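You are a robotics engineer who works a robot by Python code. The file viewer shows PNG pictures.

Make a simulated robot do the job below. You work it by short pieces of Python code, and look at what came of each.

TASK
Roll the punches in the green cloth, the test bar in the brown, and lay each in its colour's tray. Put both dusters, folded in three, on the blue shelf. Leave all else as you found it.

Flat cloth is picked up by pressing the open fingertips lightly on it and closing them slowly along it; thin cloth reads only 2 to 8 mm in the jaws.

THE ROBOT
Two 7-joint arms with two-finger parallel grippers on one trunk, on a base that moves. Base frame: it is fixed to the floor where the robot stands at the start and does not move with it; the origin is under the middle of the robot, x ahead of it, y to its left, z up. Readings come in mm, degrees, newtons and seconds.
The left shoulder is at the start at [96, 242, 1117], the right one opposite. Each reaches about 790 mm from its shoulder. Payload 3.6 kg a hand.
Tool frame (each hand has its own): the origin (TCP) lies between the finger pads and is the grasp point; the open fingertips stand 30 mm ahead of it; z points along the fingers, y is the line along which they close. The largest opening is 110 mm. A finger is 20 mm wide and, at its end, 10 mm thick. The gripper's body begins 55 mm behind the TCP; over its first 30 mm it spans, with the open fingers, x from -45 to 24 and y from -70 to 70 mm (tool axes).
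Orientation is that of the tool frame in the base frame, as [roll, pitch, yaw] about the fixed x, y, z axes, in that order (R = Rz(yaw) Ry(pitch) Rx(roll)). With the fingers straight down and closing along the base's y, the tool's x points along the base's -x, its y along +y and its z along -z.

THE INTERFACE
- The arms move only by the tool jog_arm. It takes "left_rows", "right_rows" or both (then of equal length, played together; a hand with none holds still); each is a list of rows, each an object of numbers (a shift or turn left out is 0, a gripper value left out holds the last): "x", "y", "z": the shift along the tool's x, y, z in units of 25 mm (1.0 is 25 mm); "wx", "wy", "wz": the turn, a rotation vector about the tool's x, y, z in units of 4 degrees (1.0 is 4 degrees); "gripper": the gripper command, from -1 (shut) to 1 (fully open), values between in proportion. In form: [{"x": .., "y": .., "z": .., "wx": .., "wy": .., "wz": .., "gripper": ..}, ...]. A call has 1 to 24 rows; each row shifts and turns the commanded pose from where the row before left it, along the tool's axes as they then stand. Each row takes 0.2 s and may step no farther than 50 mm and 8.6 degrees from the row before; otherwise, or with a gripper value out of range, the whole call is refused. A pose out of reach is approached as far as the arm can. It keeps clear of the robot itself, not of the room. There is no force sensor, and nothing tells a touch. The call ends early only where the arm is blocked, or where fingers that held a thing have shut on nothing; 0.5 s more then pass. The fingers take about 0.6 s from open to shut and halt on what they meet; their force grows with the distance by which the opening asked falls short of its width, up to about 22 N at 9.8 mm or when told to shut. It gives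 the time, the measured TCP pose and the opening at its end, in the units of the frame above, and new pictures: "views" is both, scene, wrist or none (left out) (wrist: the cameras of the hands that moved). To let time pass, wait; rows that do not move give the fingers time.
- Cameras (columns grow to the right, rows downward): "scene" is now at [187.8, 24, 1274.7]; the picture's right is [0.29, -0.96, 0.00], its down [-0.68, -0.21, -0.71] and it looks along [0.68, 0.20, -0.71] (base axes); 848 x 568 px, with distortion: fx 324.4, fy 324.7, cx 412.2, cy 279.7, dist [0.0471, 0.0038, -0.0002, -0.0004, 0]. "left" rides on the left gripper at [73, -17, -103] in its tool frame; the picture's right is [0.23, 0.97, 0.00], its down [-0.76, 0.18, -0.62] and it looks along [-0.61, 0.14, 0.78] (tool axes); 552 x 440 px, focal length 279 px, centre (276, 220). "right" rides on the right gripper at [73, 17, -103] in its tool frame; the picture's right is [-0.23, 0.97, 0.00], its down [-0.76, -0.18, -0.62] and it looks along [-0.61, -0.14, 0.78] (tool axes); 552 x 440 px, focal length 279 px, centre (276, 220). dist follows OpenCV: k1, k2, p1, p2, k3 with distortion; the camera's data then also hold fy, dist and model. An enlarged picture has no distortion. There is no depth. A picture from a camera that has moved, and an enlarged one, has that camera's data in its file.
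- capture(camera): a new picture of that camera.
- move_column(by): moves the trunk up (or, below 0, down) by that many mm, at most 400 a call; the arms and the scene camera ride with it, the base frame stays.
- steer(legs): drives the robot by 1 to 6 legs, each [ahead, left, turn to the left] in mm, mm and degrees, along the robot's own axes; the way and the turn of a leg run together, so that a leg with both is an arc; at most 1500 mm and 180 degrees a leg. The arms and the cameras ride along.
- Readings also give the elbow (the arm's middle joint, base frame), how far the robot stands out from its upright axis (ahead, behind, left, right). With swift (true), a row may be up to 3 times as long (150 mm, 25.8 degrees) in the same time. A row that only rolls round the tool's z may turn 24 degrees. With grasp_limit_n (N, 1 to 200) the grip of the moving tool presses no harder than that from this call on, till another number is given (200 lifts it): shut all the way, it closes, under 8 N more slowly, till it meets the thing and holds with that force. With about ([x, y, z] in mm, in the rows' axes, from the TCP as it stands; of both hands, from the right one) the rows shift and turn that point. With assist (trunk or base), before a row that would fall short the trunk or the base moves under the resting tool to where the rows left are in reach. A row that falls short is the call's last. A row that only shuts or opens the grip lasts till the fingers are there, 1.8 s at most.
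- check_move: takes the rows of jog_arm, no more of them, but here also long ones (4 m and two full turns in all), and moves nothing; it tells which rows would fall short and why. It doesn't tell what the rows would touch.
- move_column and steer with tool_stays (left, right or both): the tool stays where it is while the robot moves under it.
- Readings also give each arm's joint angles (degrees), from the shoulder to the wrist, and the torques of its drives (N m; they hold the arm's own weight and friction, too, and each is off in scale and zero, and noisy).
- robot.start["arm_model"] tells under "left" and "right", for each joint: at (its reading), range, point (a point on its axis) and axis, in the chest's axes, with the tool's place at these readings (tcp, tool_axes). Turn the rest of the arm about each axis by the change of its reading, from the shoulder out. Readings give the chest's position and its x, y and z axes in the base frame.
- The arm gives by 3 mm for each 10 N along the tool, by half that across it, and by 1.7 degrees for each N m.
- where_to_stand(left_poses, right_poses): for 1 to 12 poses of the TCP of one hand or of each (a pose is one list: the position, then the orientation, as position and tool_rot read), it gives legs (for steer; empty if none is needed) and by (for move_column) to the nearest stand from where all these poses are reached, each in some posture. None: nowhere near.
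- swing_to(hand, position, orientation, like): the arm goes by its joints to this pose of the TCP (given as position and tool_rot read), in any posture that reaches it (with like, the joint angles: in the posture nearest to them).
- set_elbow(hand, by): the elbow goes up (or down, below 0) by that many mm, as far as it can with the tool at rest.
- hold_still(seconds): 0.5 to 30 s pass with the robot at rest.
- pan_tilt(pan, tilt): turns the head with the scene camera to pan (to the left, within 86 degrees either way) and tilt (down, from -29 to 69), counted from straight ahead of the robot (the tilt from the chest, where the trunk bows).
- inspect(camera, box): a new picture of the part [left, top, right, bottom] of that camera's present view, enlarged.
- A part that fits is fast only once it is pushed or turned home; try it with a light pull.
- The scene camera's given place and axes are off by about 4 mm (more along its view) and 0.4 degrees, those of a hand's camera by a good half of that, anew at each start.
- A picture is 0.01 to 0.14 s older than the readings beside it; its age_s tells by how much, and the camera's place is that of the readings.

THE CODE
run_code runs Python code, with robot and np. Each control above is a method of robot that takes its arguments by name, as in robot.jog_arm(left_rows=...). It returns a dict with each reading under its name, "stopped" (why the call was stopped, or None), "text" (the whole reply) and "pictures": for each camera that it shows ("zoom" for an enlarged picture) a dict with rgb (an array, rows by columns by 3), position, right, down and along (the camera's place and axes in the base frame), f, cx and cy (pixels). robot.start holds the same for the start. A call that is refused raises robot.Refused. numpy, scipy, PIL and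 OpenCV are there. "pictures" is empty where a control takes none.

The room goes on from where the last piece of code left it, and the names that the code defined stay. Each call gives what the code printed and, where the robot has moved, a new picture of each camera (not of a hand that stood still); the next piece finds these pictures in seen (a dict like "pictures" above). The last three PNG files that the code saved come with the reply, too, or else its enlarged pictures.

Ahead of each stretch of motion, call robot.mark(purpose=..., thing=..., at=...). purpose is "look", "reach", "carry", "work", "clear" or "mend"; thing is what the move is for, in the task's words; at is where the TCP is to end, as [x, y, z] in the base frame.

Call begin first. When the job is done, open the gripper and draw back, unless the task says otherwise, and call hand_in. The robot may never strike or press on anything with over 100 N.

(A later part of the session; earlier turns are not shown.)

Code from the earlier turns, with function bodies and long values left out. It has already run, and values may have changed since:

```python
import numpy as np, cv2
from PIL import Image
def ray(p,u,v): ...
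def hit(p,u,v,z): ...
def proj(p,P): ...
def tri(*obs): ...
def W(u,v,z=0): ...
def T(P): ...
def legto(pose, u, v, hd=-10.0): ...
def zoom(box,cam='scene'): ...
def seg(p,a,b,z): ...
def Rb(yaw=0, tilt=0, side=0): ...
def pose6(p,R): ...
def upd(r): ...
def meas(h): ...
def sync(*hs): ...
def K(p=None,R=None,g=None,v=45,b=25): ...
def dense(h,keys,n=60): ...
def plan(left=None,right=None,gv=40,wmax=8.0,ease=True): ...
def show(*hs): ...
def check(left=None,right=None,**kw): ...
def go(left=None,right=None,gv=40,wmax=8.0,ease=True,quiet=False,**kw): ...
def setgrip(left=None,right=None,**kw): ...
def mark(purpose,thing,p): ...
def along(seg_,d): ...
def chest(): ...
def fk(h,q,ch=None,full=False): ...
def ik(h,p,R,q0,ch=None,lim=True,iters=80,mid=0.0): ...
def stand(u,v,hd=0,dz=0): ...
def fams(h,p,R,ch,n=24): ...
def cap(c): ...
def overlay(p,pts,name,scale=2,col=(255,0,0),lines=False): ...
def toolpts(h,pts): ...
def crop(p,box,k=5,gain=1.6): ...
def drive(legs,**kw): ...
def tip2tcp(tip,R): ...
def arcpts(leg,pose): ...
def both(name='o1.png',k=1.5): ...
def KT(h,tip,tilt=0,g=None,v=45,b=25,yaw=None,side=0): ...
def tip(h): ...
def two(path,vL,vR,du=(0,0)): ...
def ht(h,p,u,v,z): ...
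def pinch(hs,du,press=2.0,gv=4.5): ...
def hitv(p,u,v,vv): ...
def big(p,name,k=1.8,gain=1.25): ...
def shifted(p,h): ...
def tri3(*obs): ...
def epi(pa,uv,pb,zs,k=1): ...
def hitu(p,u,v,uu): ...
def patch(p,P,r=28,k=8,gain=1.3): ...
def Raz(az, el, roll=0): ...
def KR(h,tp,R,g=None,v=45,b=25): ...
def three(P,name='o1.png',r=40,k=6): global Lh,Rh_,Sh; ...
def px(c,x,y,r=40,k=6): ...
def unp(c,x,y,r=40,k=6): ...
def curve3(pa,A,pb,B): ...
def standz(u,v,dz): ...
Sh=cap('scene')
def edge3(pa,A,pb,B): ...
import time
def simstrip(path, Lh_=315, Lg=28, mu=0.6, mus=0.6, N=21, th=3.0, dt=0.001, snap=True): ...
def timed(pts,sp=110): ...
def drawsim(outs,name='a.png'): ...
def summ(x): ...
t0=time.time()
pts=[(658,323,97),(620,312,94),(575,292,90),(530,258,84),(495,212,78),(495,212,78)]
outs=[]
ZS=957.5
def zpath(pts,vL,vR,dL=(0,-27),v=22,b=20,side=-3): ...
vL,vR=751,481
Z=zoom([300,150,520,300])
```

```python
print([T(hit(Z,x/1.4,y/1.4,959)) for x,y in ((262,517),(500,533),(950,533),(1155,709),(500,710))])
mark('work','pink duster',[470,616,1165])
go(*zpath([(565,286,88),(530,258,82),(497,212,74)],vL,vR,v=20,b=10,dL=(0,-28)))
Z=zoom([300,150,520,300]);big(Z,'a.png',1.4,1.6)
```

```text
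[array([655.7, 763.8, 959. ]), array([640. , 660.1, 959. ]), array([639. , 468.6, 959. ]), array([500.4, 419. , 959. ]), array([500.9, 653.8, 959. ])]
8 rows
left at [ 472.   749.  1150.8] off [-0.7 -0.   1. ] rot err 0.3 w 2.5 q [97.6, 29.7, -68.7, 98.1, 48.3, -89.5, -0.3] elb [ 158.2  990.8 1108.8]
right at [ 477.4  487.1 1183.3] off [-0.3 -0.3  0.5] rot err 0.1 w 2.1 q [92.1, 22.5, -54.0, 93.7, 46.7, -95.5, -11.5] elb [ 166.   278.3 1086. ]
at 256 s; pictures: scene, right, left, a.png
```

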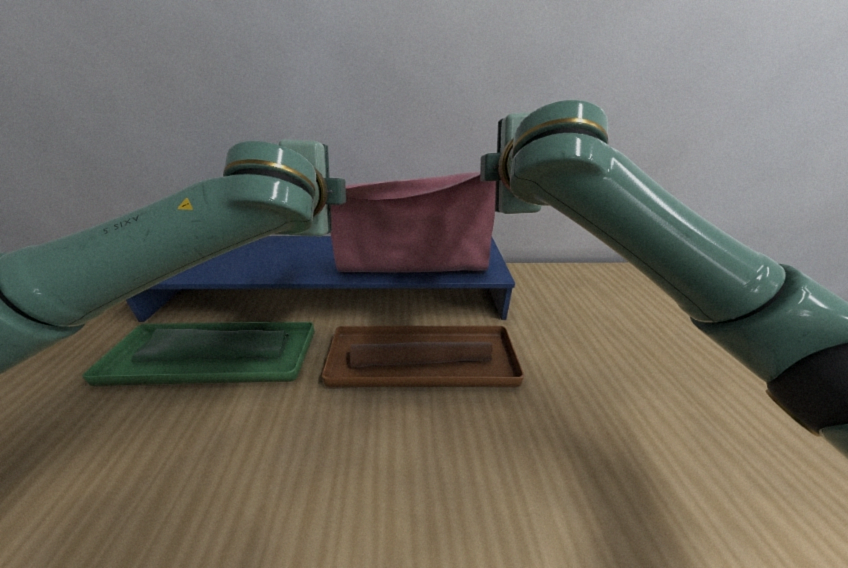

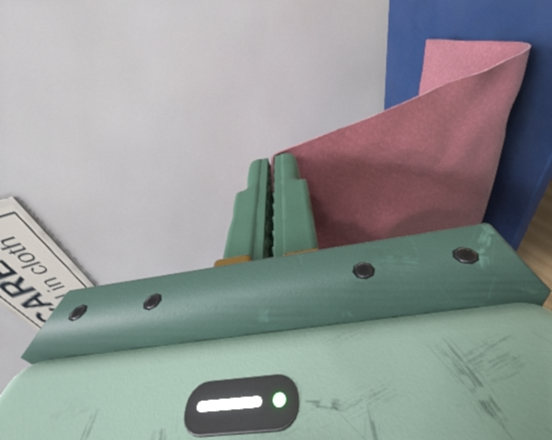

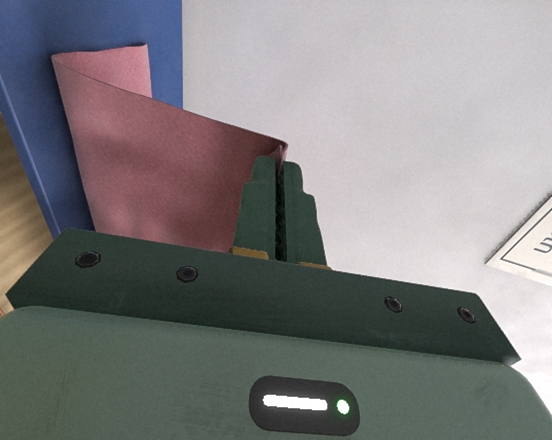

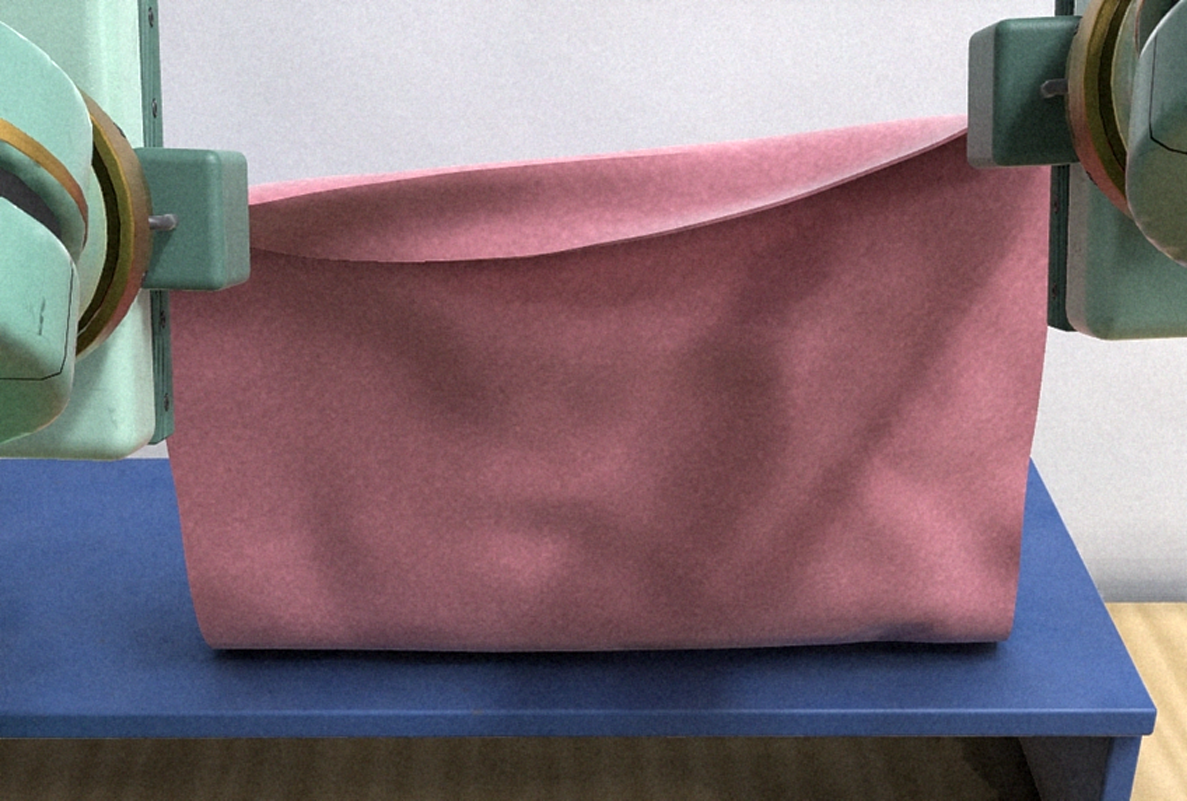

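```python
Lh=shifted(cap('left'),'left');Rh_=shifted(cap('right'),'right')
print('L corner',T(hit(Lh,147,44,960)),T(hit(Lh,151,97,960)),'shelf back',T(hit(Lh,181,50,957.5)),'front',T(hit(Lh,20,142,957.5)))
print('R corner',T(hit(Rh_,426,39,960)),T(hit(Rh_,419,95,960)),'shelf back',T(hit(Rh_,387,50,957.5)),'front',T(hit(Rh_,535,197,957.5)))
print('left edge',[hitv(Lh,x,y,765) for x,y in ((285,145),(220,120),(150,97),(100,81),(70,68),(55,60),(52,55),(75,52),(100,50),(147,44))])
print('right edge',[hitv(Rh_,x,y,472) for x,y in ((275,155),(340,127),(420,97),(480,73),(515,57),(529,46),(520,42),(480,41),(426,39))])
print([T(hit(Z,x/1.4,y/1.4,962)) for x,y in ((215,648),(600,651),(1000,641))])
big(Lh,'b.png',2,1.1);big(Rh_,'c.png',2,1.1)
```

```text
L corner [649.2 759.9 960. ] [650.3 708.  960. ] shelf back [717.3 749.2 957.5] front [503.1 706.4 957.5]
R corner [652.2 466.1 960. ] [653.3 521.2 960. ] shelf back [723.4 480.3 957.5] front [502.9 576.5 957.5]
left edge [array([ 505. ,  765. , 1143.4]), array([ 510.1,  765. , 1103.6]), array([ 510.5,  765. , 1059.8]), array([ 510.2,  765. , 1027.7]), array([ 514.9,  765. , 1003.1]), array([519.8, 765. , 987.7]), array([526.3, 765. , 978.8]), array([545.3, 765. , 977.6]), array([566.7, 765. , 978.8]), array([627. , 765. , 976.1])]
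right edge [array([ 502. ,  472. , 1167.4]), array([ 512.8,  472. , 1124.4]), array([ 521.8,  472. , 1065.4]), array([ 532.2,  472. , 1011.8]), array([543.1, 472. , 972. ]), array([558. , 472. , 942.7]), array([574.3, 472. , 932.5]), array([611.3, 472. , 934.5]), array([682.4, 472. , 935.5])]
[array([540. , 762.6, 962. ]), array([537.1, 617.9, 962. ]), array([543.6, 466.5, 962. ])]
at 257 s; pictures: b.png, c.png
```

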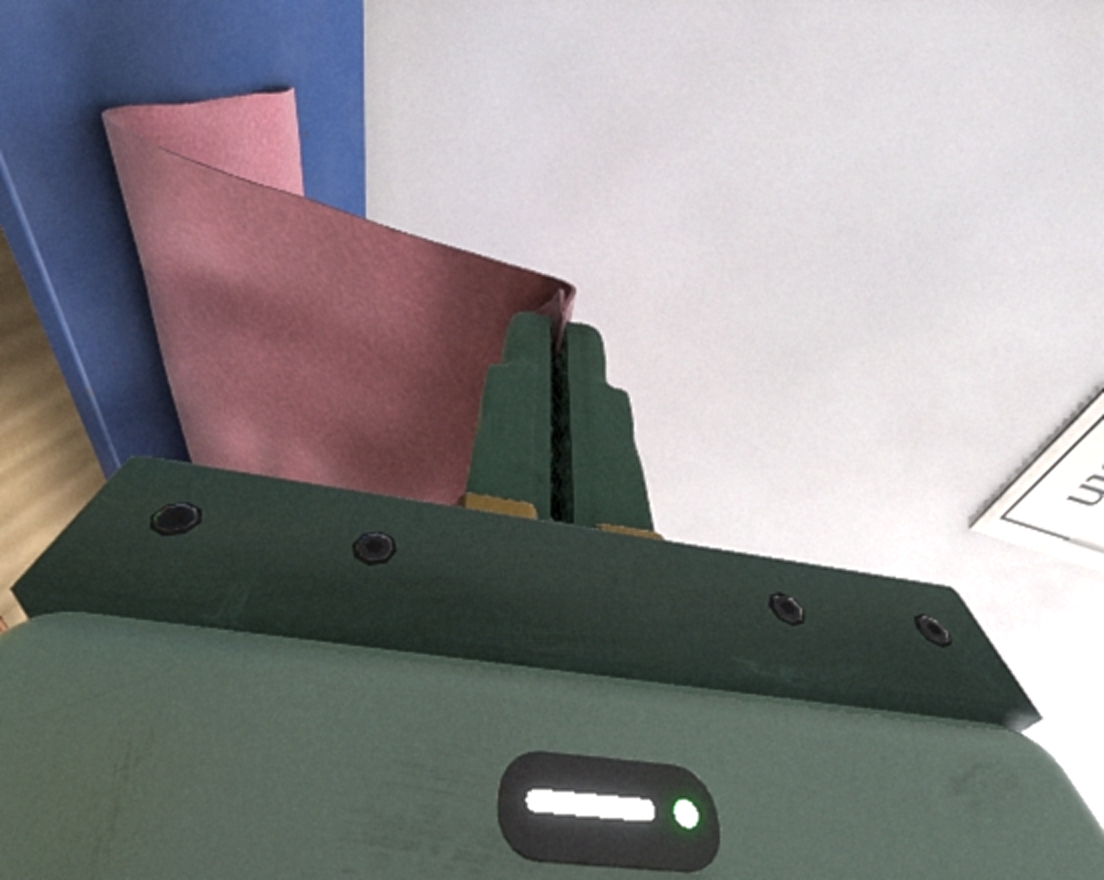

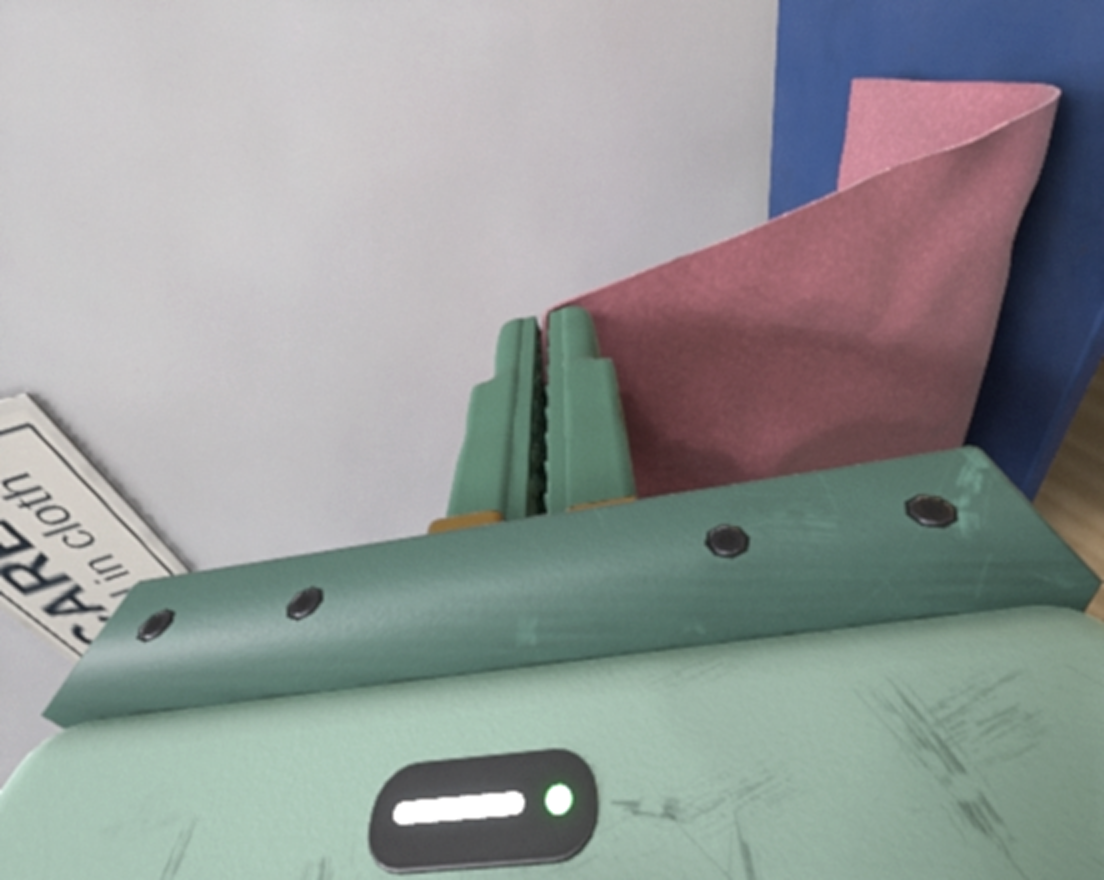

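```python
cam=T(Sh['position']);print(cam)
base=[(658,325,97),(622,313,94),(598,303,92),(565,286,88),(530,258,82),(497,212,74),(497,212,74)]
def sil(x):
    c=np.array([cam[0],cam[2]-ZS-2]);return min(c[0]+(q[0]-c[0])*(c[1]-2.5)/(c[1]-q[1]) for q in x if q[1]<150)
for Lg in (14,18,22,26):
    o=simstrip(timed(base),Lh_=322,Lg=Lg,mu=.5);print(Lg,o[-1][0],sil(o[-1]))
outs=[]
rest=[(505,198,72),(560,180,72),(620,150,74),(655,115,76),(660,92,76),(635,70,72),(595,45,66),(563,15,60),(563,15,60)]
for Lg in (15,20,25):
    o=simstrip(timed(base+rest),Lh_=322,Lg=Lg,mu=.5);outs.append(('Lg%d'%Lg,o[6:]));print(Lg,summ(o[-1]),[round(x[:13,0].min()) for x in o[6:]])
drawsim(outs)
```

```text
[ -23.9  618.8 1296.8]
14 [645.   0.] 541.375267750158
18 [647.3   0. ] 545.1233845743978
22 [649.6   0. ] 549.1531279470279
26 [652.8   0. ] 554.9456422220787
15 end 646 near 523 far 636 tip 563 hmax 16 [513, 507, 509, 523, 523, 523, 523, 523, 523, 523]
20 end 648 near 541 far 647 tip 563 hmax 18 [515, 508, 510, 526, 541, 541, 541, 541, 541, 541]
25 end 652 near 544 far 646 tip 563 hmax 24 [517, 509, 511, 523, 545, 545, 545, 545, 544, 544]
at 257 s; pictures: a.png
```

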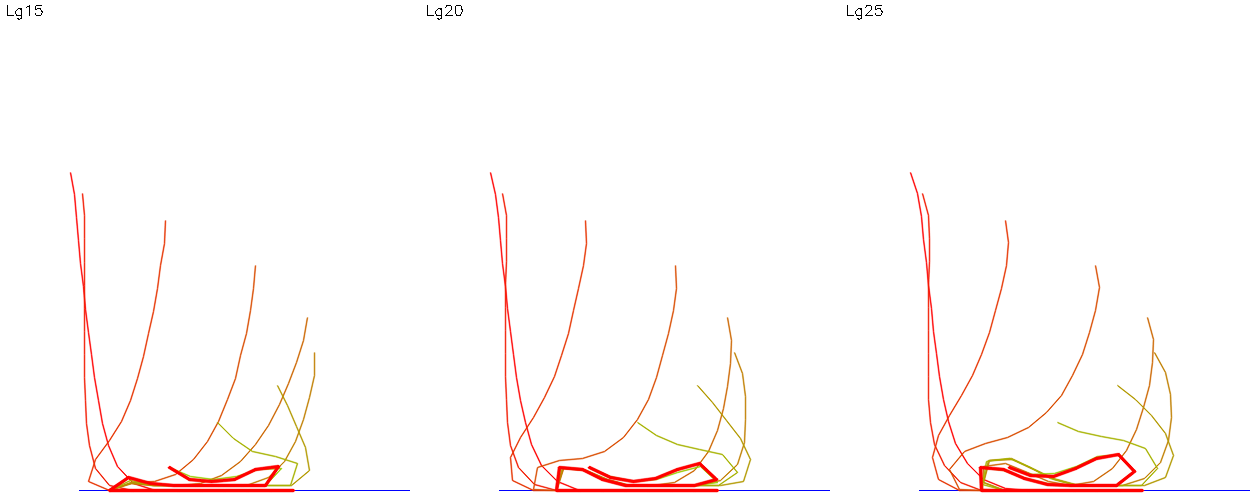

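```python
outs=[]
rest=[(512,206,73),(565,192,73),(622,158,74),(650,124,76),(652,100,76),(628,78,72),(592,48,66),(563,15,60),(563,15,60)]
for Lg,N in ((12,16),(14,27),(18,21)):
    o=simstrip(timed(base+rest),Lh_=322,Lg=Lg,mu=.5,N=N);outs.append(('Lg%d'%Lg,o[6:]));print(Lg,summ(o[-1]),[round(x[:int(N*.6),0].min()) for x in o[6:]])
drawsim(outs)
check(*zpath(rest[:5],vL,vR,v=20,b=10,dL=(-3,-27)))
```

```text
12 end 644 near 523 far 641 tip 563 hmax 15 [517, 514, 521, 523, 523, 523, 523, 523, 523, 523]
14 end 645 near 538 far 651 tip 563 hmax 15 [514, 514, 519, 533, 538, 538, 538, 538, 538, 538]
18 end 647 near 540 far 651 tip 563 hmax 15 [517, 515, 520, 526, 540, 540, 540, 540, 540, 540]
12 rows: every row is in reach
at 257 s; pictures: scene, a.png
```

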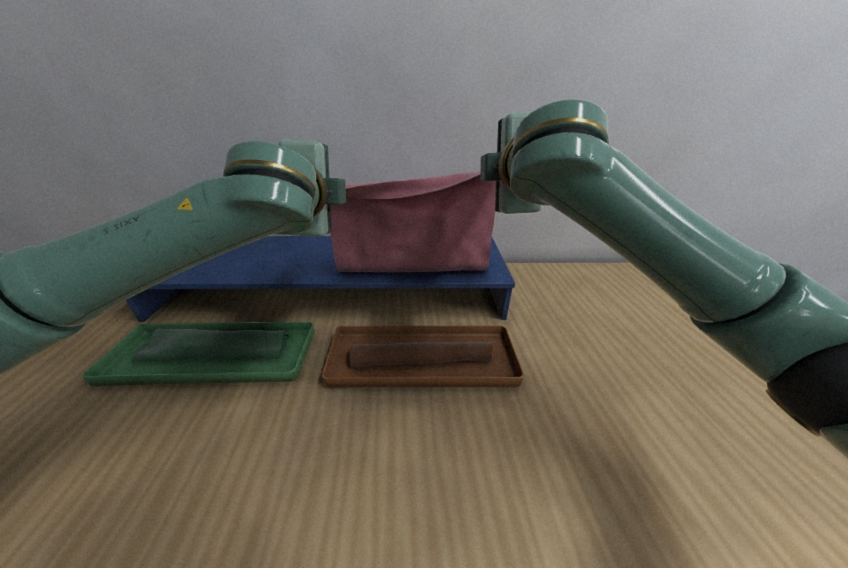

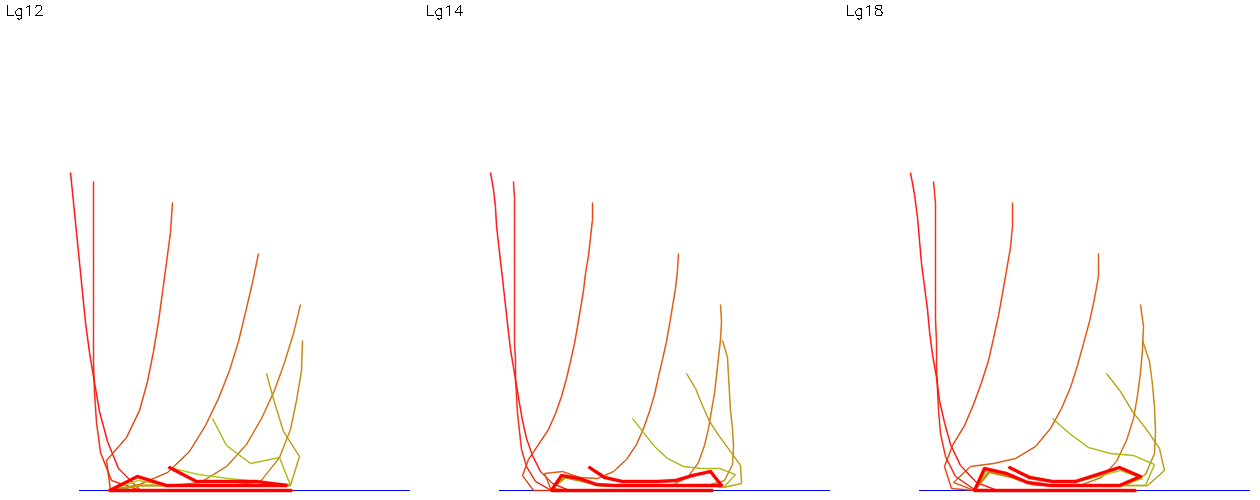

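```python
mark('work','pink duster',[611,616,1095])
go(*zpath([(512,206,73),(565,193,73),(622,159,73),(640,138,73)],vL,vR,v=20,b=10,dL=(-4,-27)))
Z=zoom([300,190,520,300]);big(Z,'a.png',1.4,1.6)
```

```text
10 rows
left at [ 610.6  748.6 1078.1] off [-1.2 -0.4  0.8] rot err 0.2 w 2.5 q [96.6, 12.6, -73.5, 51.3, 34.6, -52.1, -19.2] elb [ 183.5  899.8 1098.9]
right at [ 619.9  486.5 1110.1] off [-0.9 -1.   0.8] rot err 0.1 w 2.1 q [96.7, 6.7, -61.3, 43.1, 32.3, -52.3, -31.1] elb [ 183.5  364.5 1105. ]
at 259 s; pictures: scene, right, left, a.png
```

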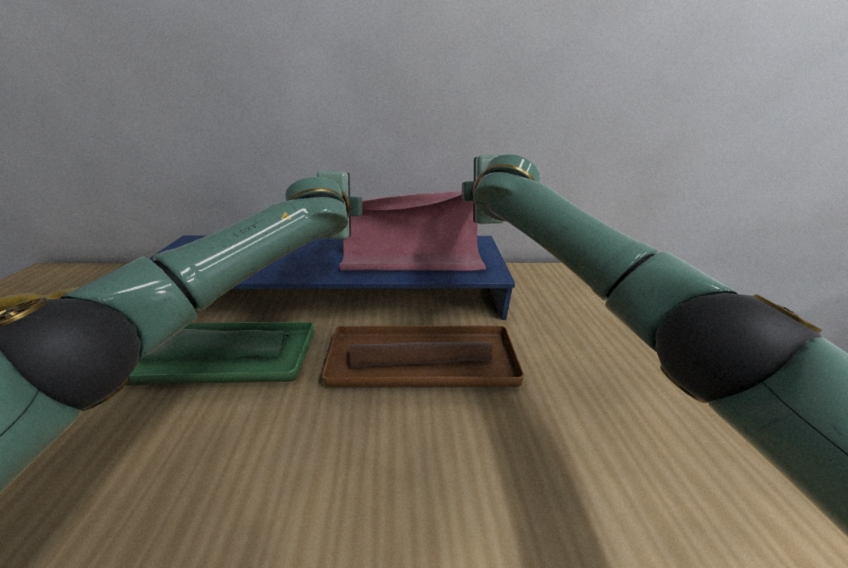

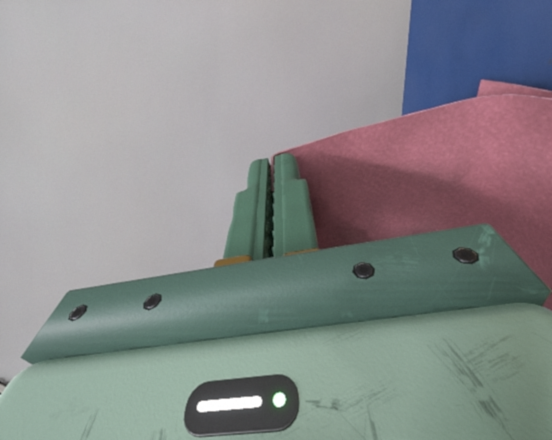

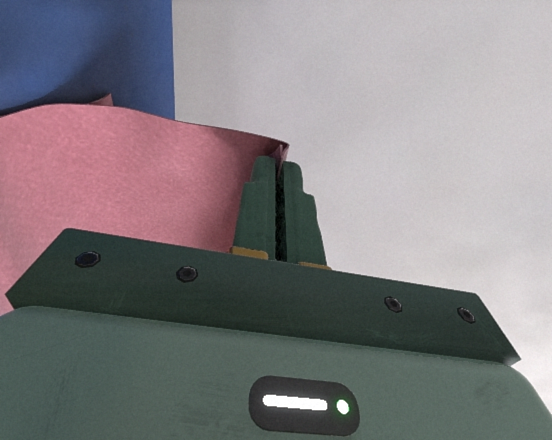

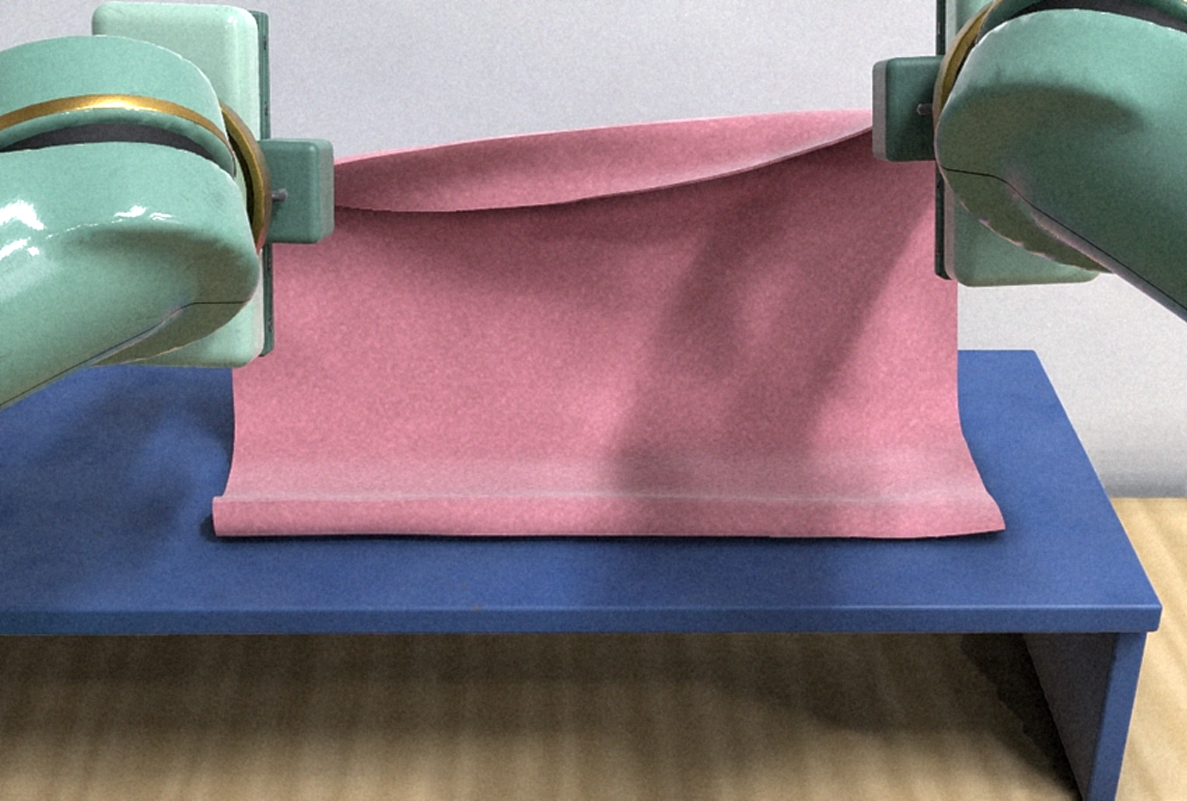

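```python
Lh=shifted(cap('left'),'left');Rh_=shifted(cap('right'),'right')
print('crease',[T(hit(Z,x/1.4,y/1.4,961)) for x,y in ((216,533),(400,533),(600,535),(900,537),(1003,528))],'front',T(hit(Z,600/1.4,606/1.4,957.5)))
print('top of loop',hitu(Z,400/1.4,499/1.4,548))
print('L corner',T(hit(Lh,110,94,960)),'R corner',T(hit(Rh_,481,80,960)),T(hit(Lh,173,50,957.5)),T(hit(Rh_,406,60,957.5)))
```

```text
crease [array([549.3, 762.9, 961. ]), array([549. , 693.5, 961. ]), array([547.1, 618. , 961. ]), array([545.1, 505.3, 961. ]), array([551.6, 465.2, 961. ])] front [503.2 618.1 957.5]
top of loop [548.  692.4 976.2]
L corner [646.3 758.8 960. ] R corner [649.7 467.2 960. ] [715.1 776.7 957.5] [722.2 462.6 957.5]
at 259 s; pictures: none, as the robot has not moved
```

```python
p3=[(650,118,73,(-3,-27)),(651,98,70,(0,-27)),(630,77,64,(8,-25)),(596,50,57,(21,-14)),(570,24,52,(26,-3))]
LR=zpath(p3,vL,vR,v=16,b=8)
a=check(*LR)
if 'every row' in a['text']:
    mark('work','pink duster',[560,616,1000])
    go(*LR)
    Z=zoom([300,190,520,300]);big(Z,'a.png',1.4,1.6)
```

```text
10 rows: every row is in reach
10 rows
left at [576.1 749.2 997.6] off [-0.8  0.2  0.6] rot err 0.4 w 2.5 q [94.5, 13.1, -73.6, 52.6, 58.5, -67.2, -26.5] elb [ 182.   902.4 1088. ]
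right at [ 555.4  487.5 1005.2] off [-0.5 -0.5  0.3] rot err 0.3 w 2.1 q [87.4, 12.5, -58.9, 60.8, 50.0, -79.4, -25.1] elb [ 173.7  333.6 1057. ]
at 262 s; pictures: scene, right, left, a.png
```

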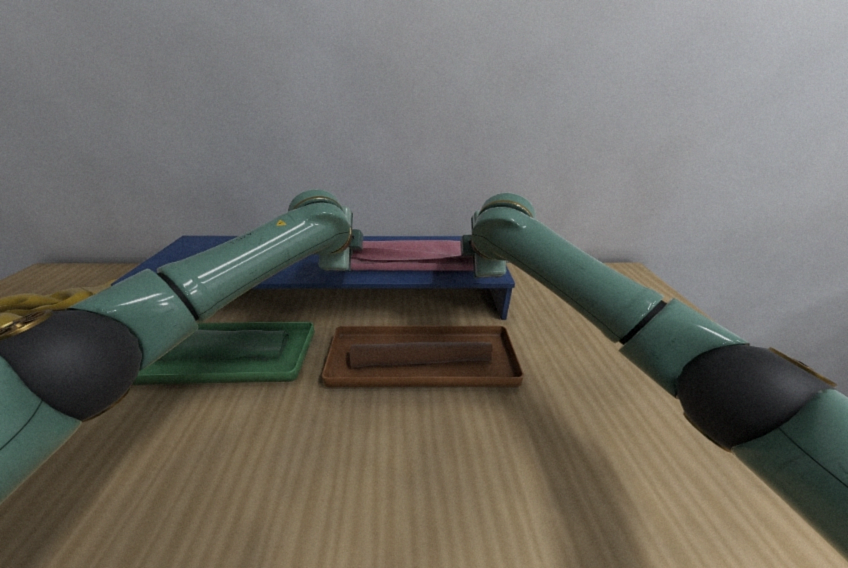

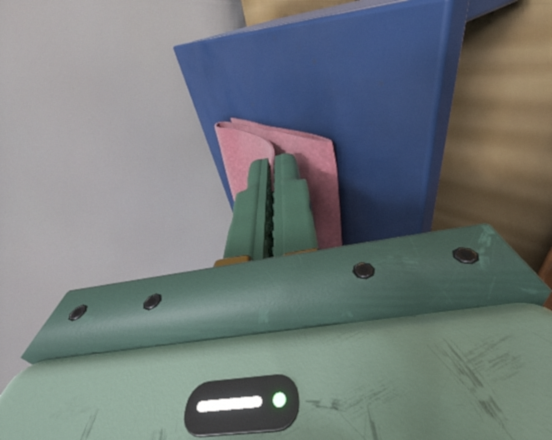

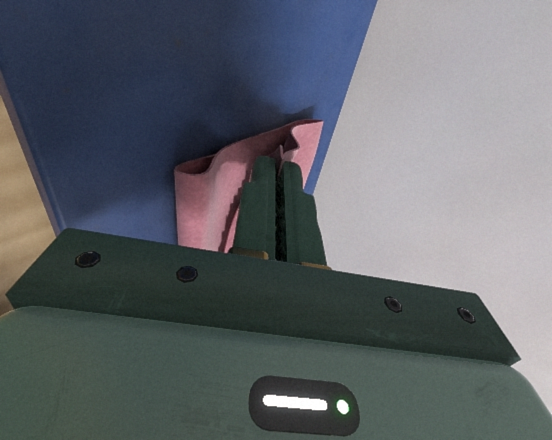

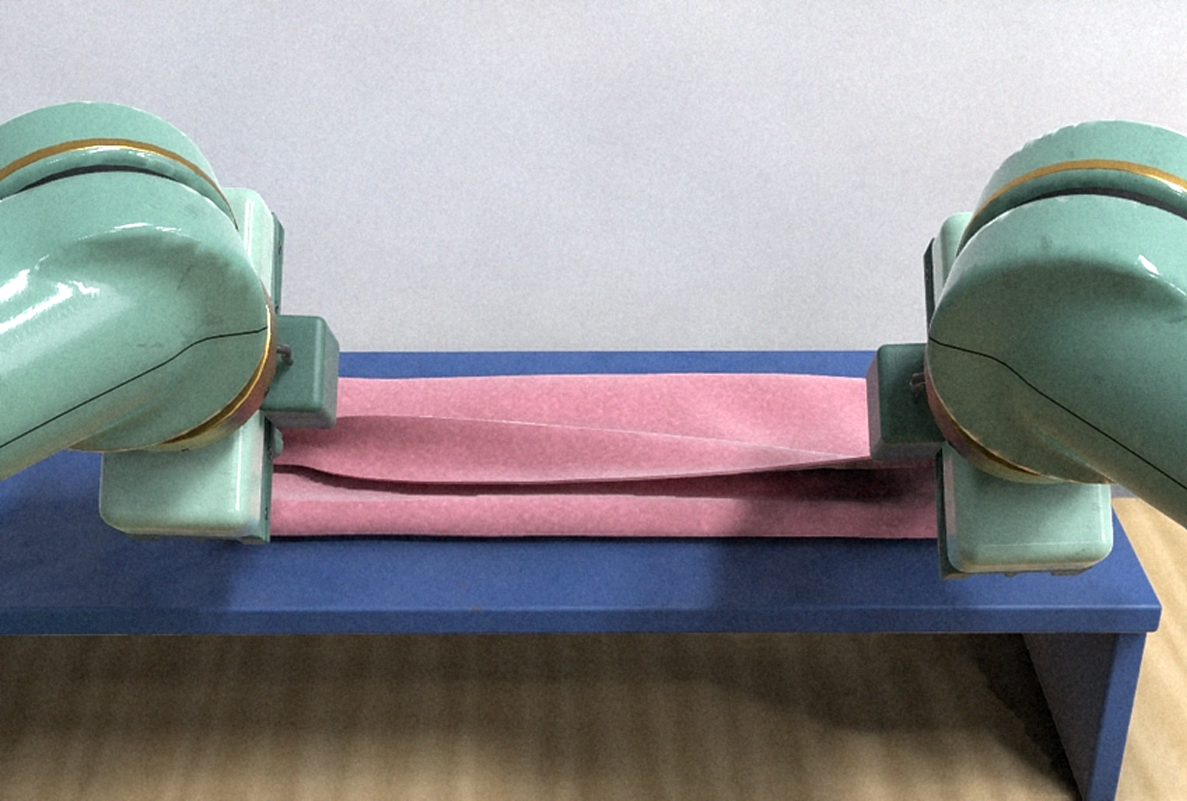

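```python
ZL=shifted(zoom([160,90,350,260],'left'),'left');ZR=shifted(zoom([190,90,380,260],'right'),'right')
big(ZL,'b.png',1.6,1.3);big(ZR,'c.png',1.6,1.1);print(ZL['rgb'].shape)
Lh=shifted(cap('left'),'left');Rh_=shifted(cap('right'),'right')
print('L',hitv(Lh,323,121,761),T(hit(Lh,323,121,965)),T(hit(Lh,175,168,965)),'R',hitv(Rh_,216,123,467),T(hit(Rh_,216,123,968)),T(hit(Rh_,231,118,960)),T(hit(Rh_,333,141,961)))
print([T(hit(Z,x/1.4,y/1.4,z)) for x,y,z in ((360,378,972),(600,373,972),(850,377,972),(500,483,975),(700,478,975))])
```

```text
(440, 552, 3)
L [675.8 761.  960.2] [665.4 764.4 965. ] [543.5 763.1 965. ] R [654.9 467.  970. ] [659.9 468.3 968. ] [648.8 466.1 960. ] [546.3 465.7 961. ]
[array([661.8, 720.2, 972. ]), array([666.2, 617.5, 972. ]), array([661.6, 510.3, 972. ]), array([562.8, 655.7, 975. ]), array([566.4, 579.6, 975. ])]
at 262 s; pictures: b.png, c.png
```

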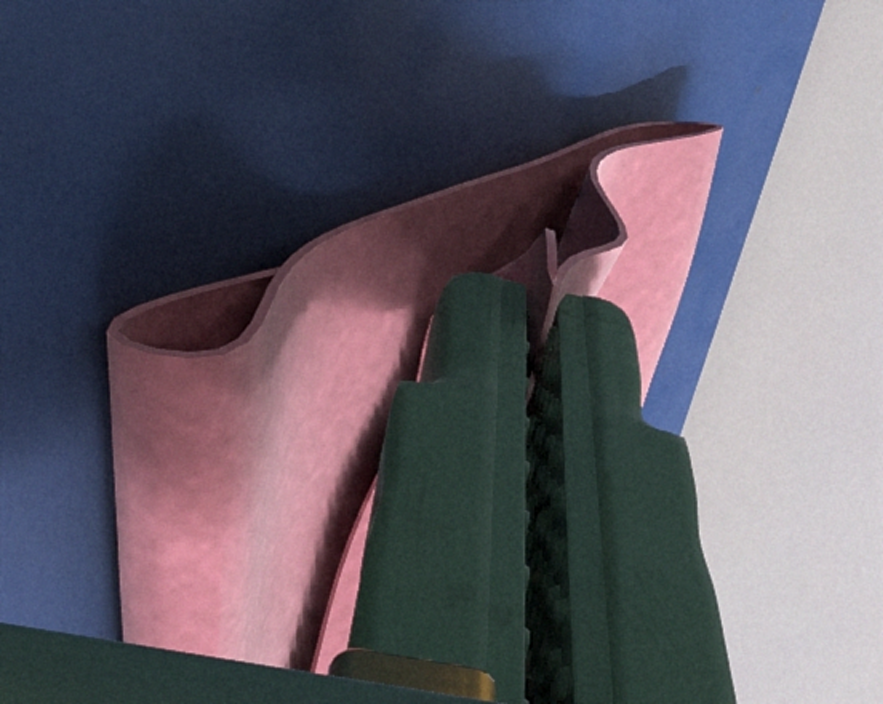

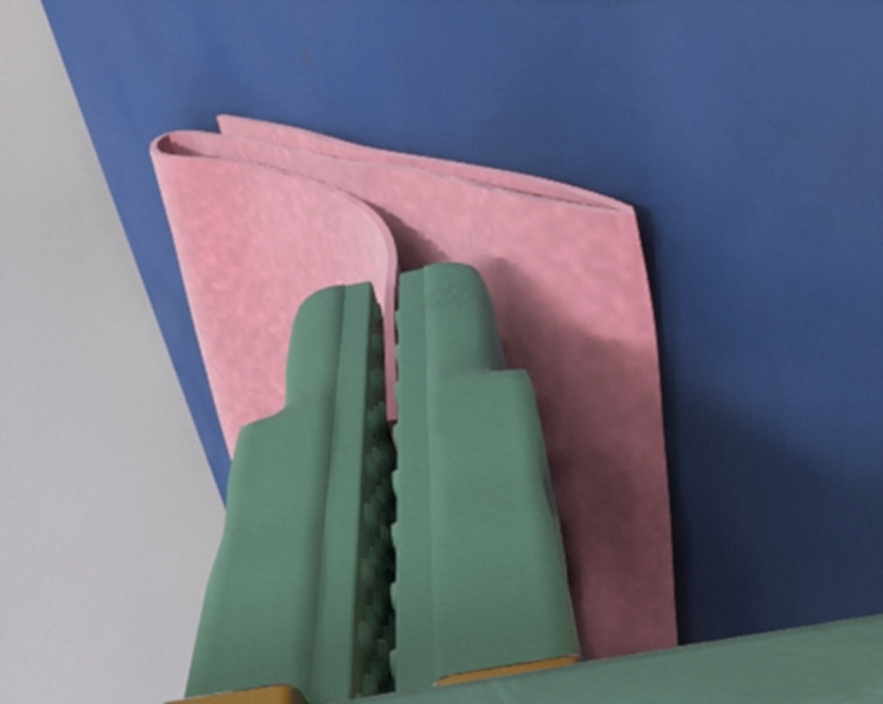

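```python
mark('work','pink duster',[547,616,1000])
go(*zpath([(561,24,52,(14,0))],vL,vR,v=8,b=8))
Z=zoom([300,190,520,300]);big(Z,'a.png',1.4,1.6)
ZL=shifted(zoom([160,90,350,260],'left'),'left');ZR=shifted(zoom([190,90,380,260],'right'),'right')
big(ZL,'b.png',1.6,1.3);big(ZR,'c.png',1.6,1.1)
```

```text
4 rows
left at [ 555.4  748.8 1000.6] off [-0.4 -0.2  0.6] rot err 0.4 w 2.5 q [93.5, 17.1, -73.4, 62.5, 58.1, -72.6, -20.5] elb [ 178.3  924.2 1083. ]
right at [ 546.8  487.7 1005.9] off [-0.  -0.3  1. ] rot err 0.3 w 2.1 q [86.5, 13.7, -58.6, 64.5, 50.4, -81.9, -23.1] elb [ 172.   326.1 1051.9]
at 263 s; pictures: scene, right, left, a.png, b.png, c.png
```

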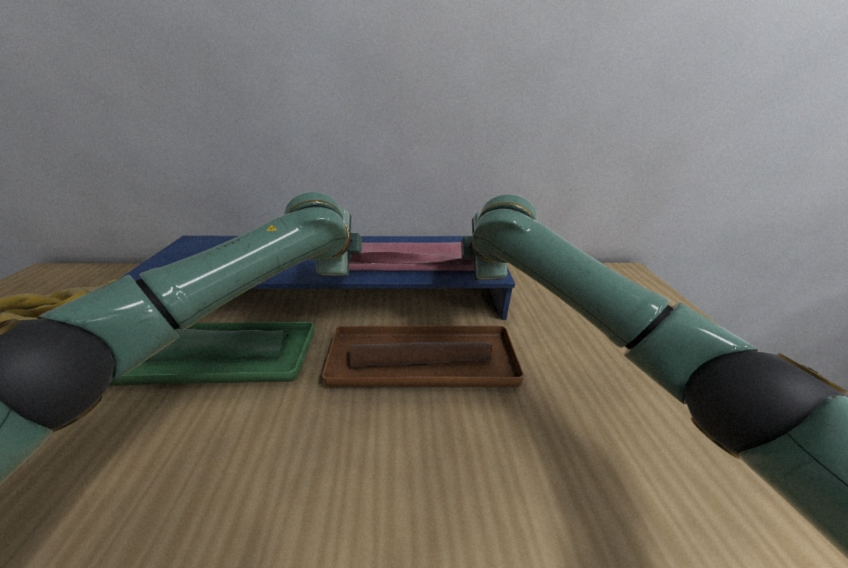

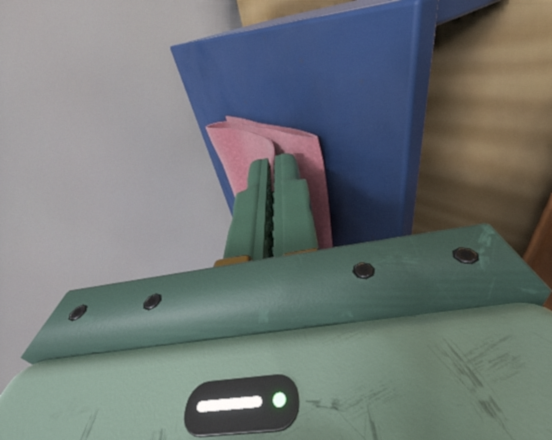

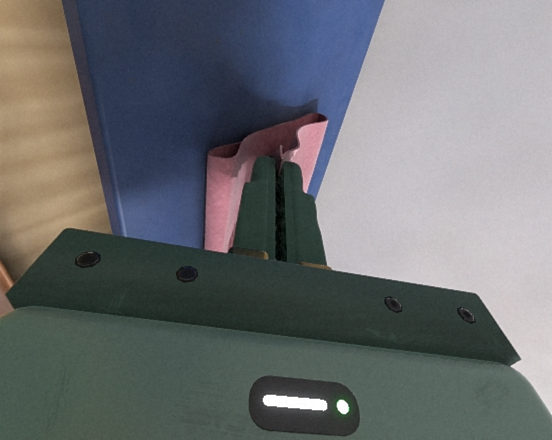

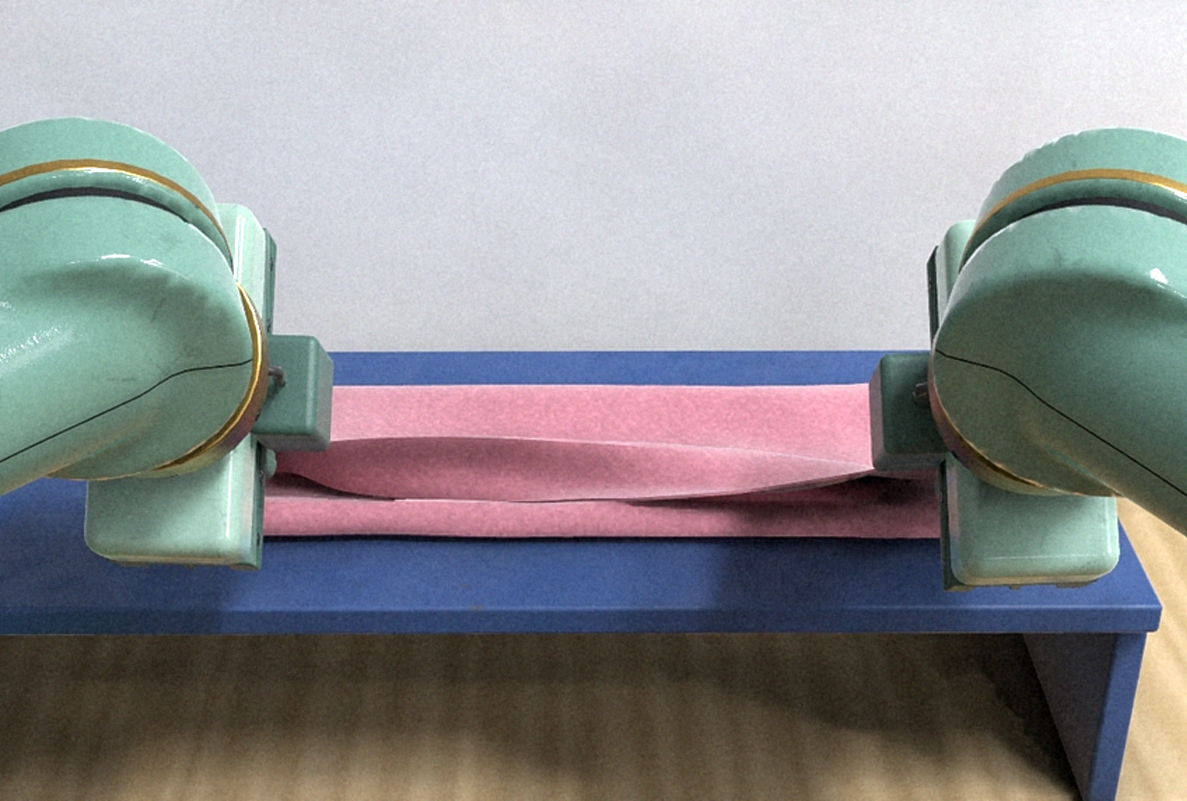

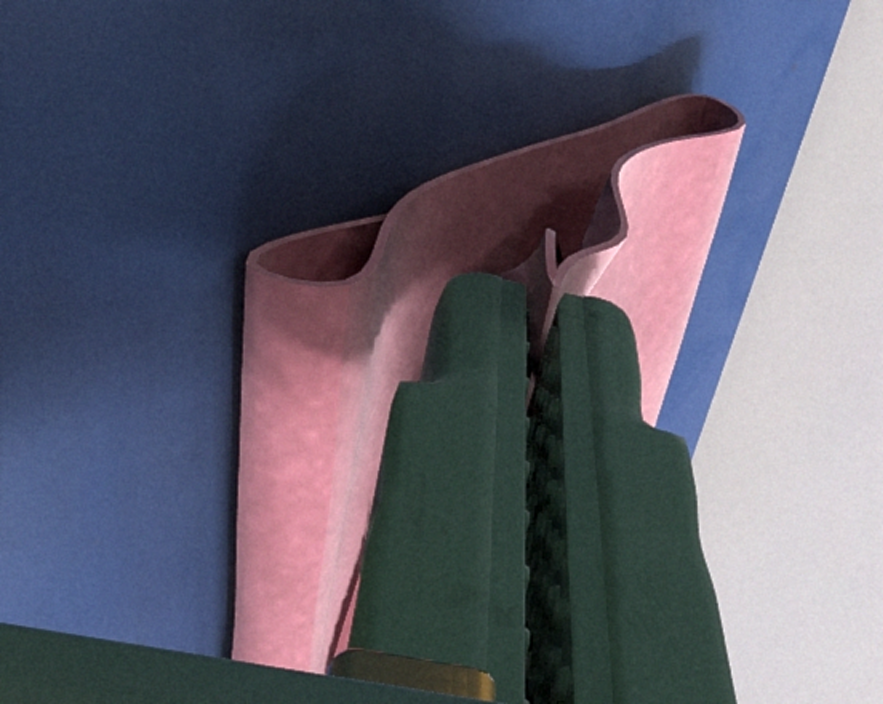

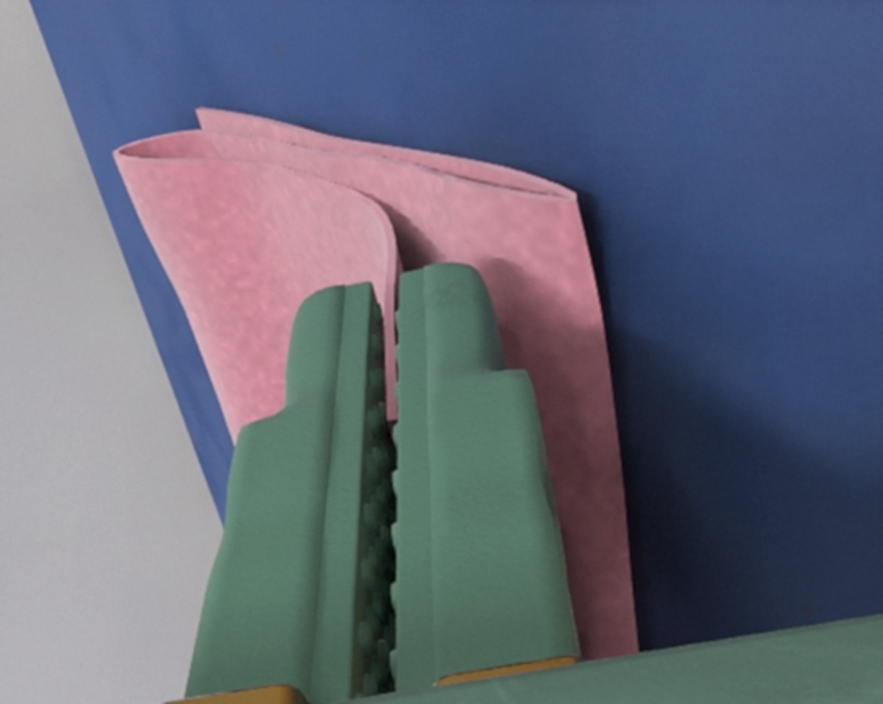

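```python
Lp=[KT('left',[574,vL,ZS+37],50,g=0,v=12,b=0),KT('left',[562,vL,ZS+42],50,g=34,v=14,b=0),KT('left',[515,vL+4,ZS+62],50,g=34,v=30,b=10),KT('left',[450,vL+25,ZS+150],48,g=34,v=40)]
Rp=[KT('right',[561,vR,ZS+25],52,g=0,v=12,b=0,side=-3),KT('right',[553,vR,ZS+32],52,g=20,v=14,b=0,side=-3),KT('right',[510,vR-4,ZS+55],52,g=24,v=30,b=10,side=-3),KT('right',[450,vR-25,ZS+150],48,g=34,v=40)]
a=check(Lp,Rp)
if 'every row' in a['text']:
    mark('clear','pink duster',[428,616,1128])
    go(Lp,Rp,gv=34)
    Z=zoom([300,190,520,300]);big(Z,'a.png',1.4,1.6)
```

```text
8 rows: every row is in reach
8 rows
left at [ 431.5  774.4 1128.3] off [-0.7  0.4  0.7] rot err 0.1 w 33.7 q [103.5, 31.9, -67.1, 95.8, 85.9, -107.8, -0.3] elb [ 152.3 1002.  1140. ]
right at [ 436.8  461.7 1132.7] off [-0.4 -0.3  0.1] rot err 0.2 w 32.6 q [92.6, 24.5, -49.5, 93.5, 80.8, -120.0, -2.3] elb [ 162.   267.4 1092. ]
at 266 s; pictures: scene, right, left, a.png
```

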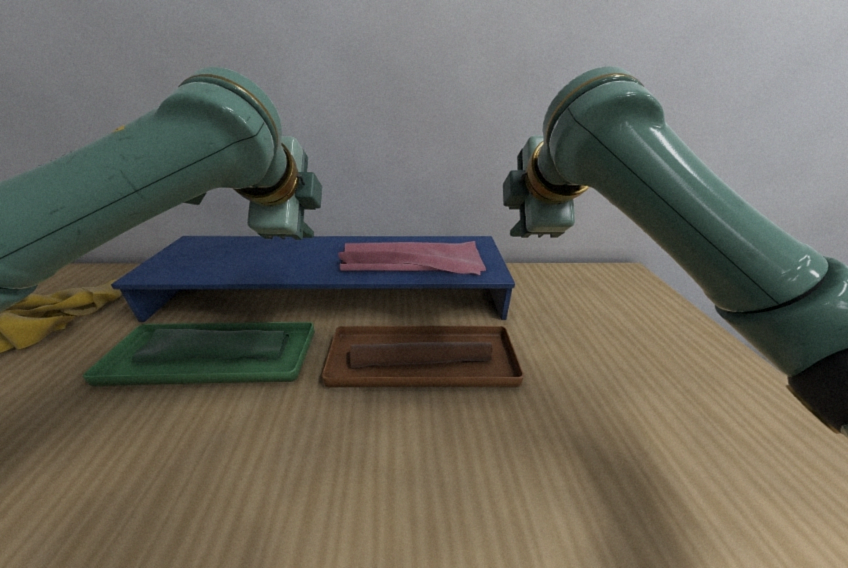

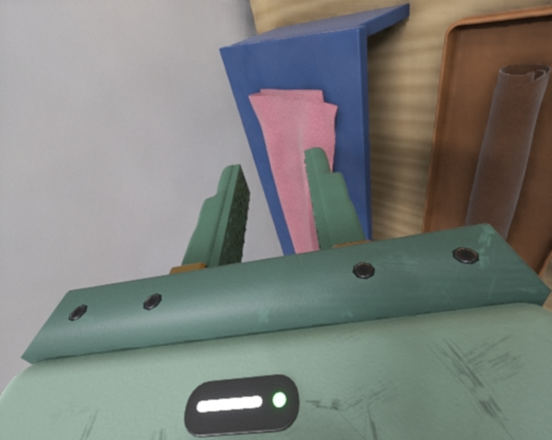

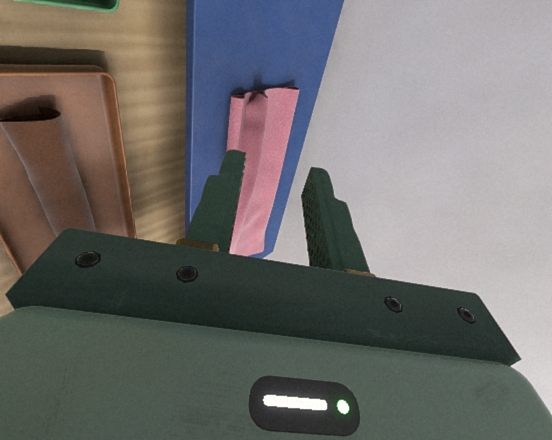

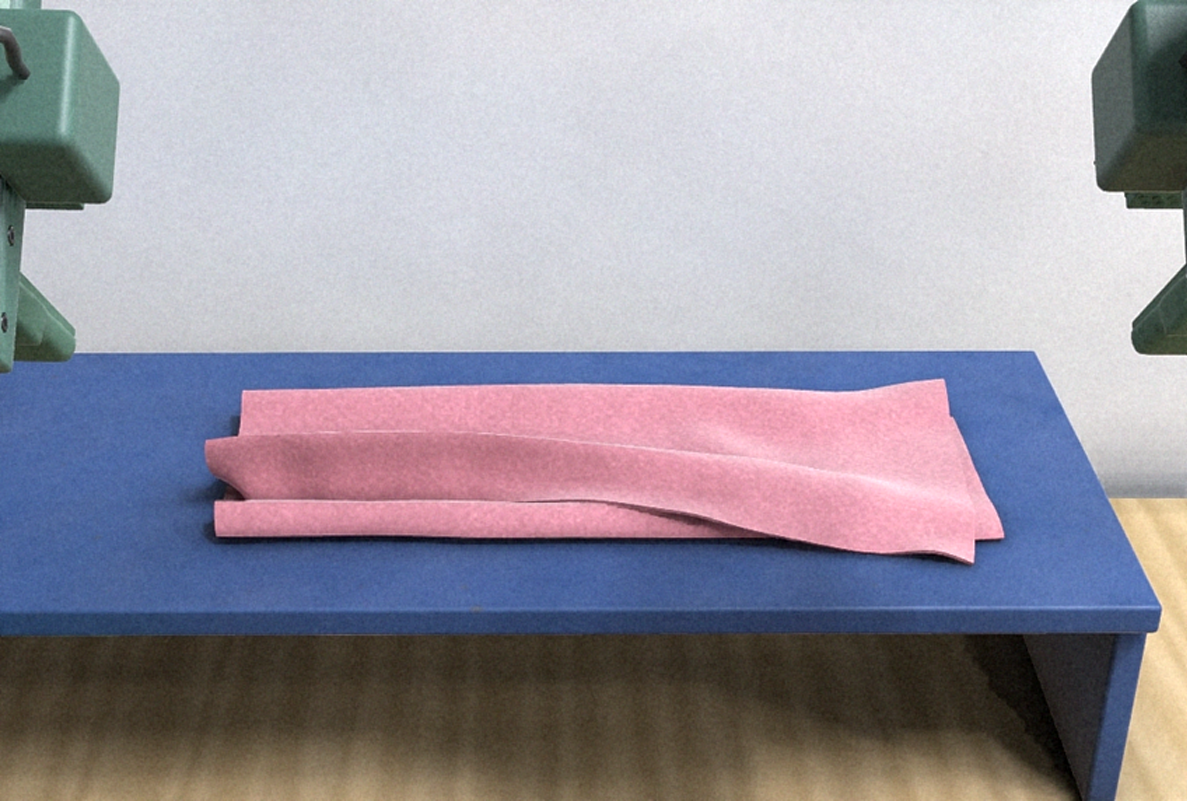

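```python
ZL=shifted(zoom([210,65,320,155],'left'),'left');ZR=shifted(zoom([235,70,350,160],'right'),'right')
big(ZL,'b.png',1.8,1.3);big(ZR,'c.png',1.8,1.1)
Z2=zoom([325,230,425,285]);big(Z2,'a.png',1.4,1.6)
```

```text
at 266 s; pictures: b.png, c.png, a.png
```

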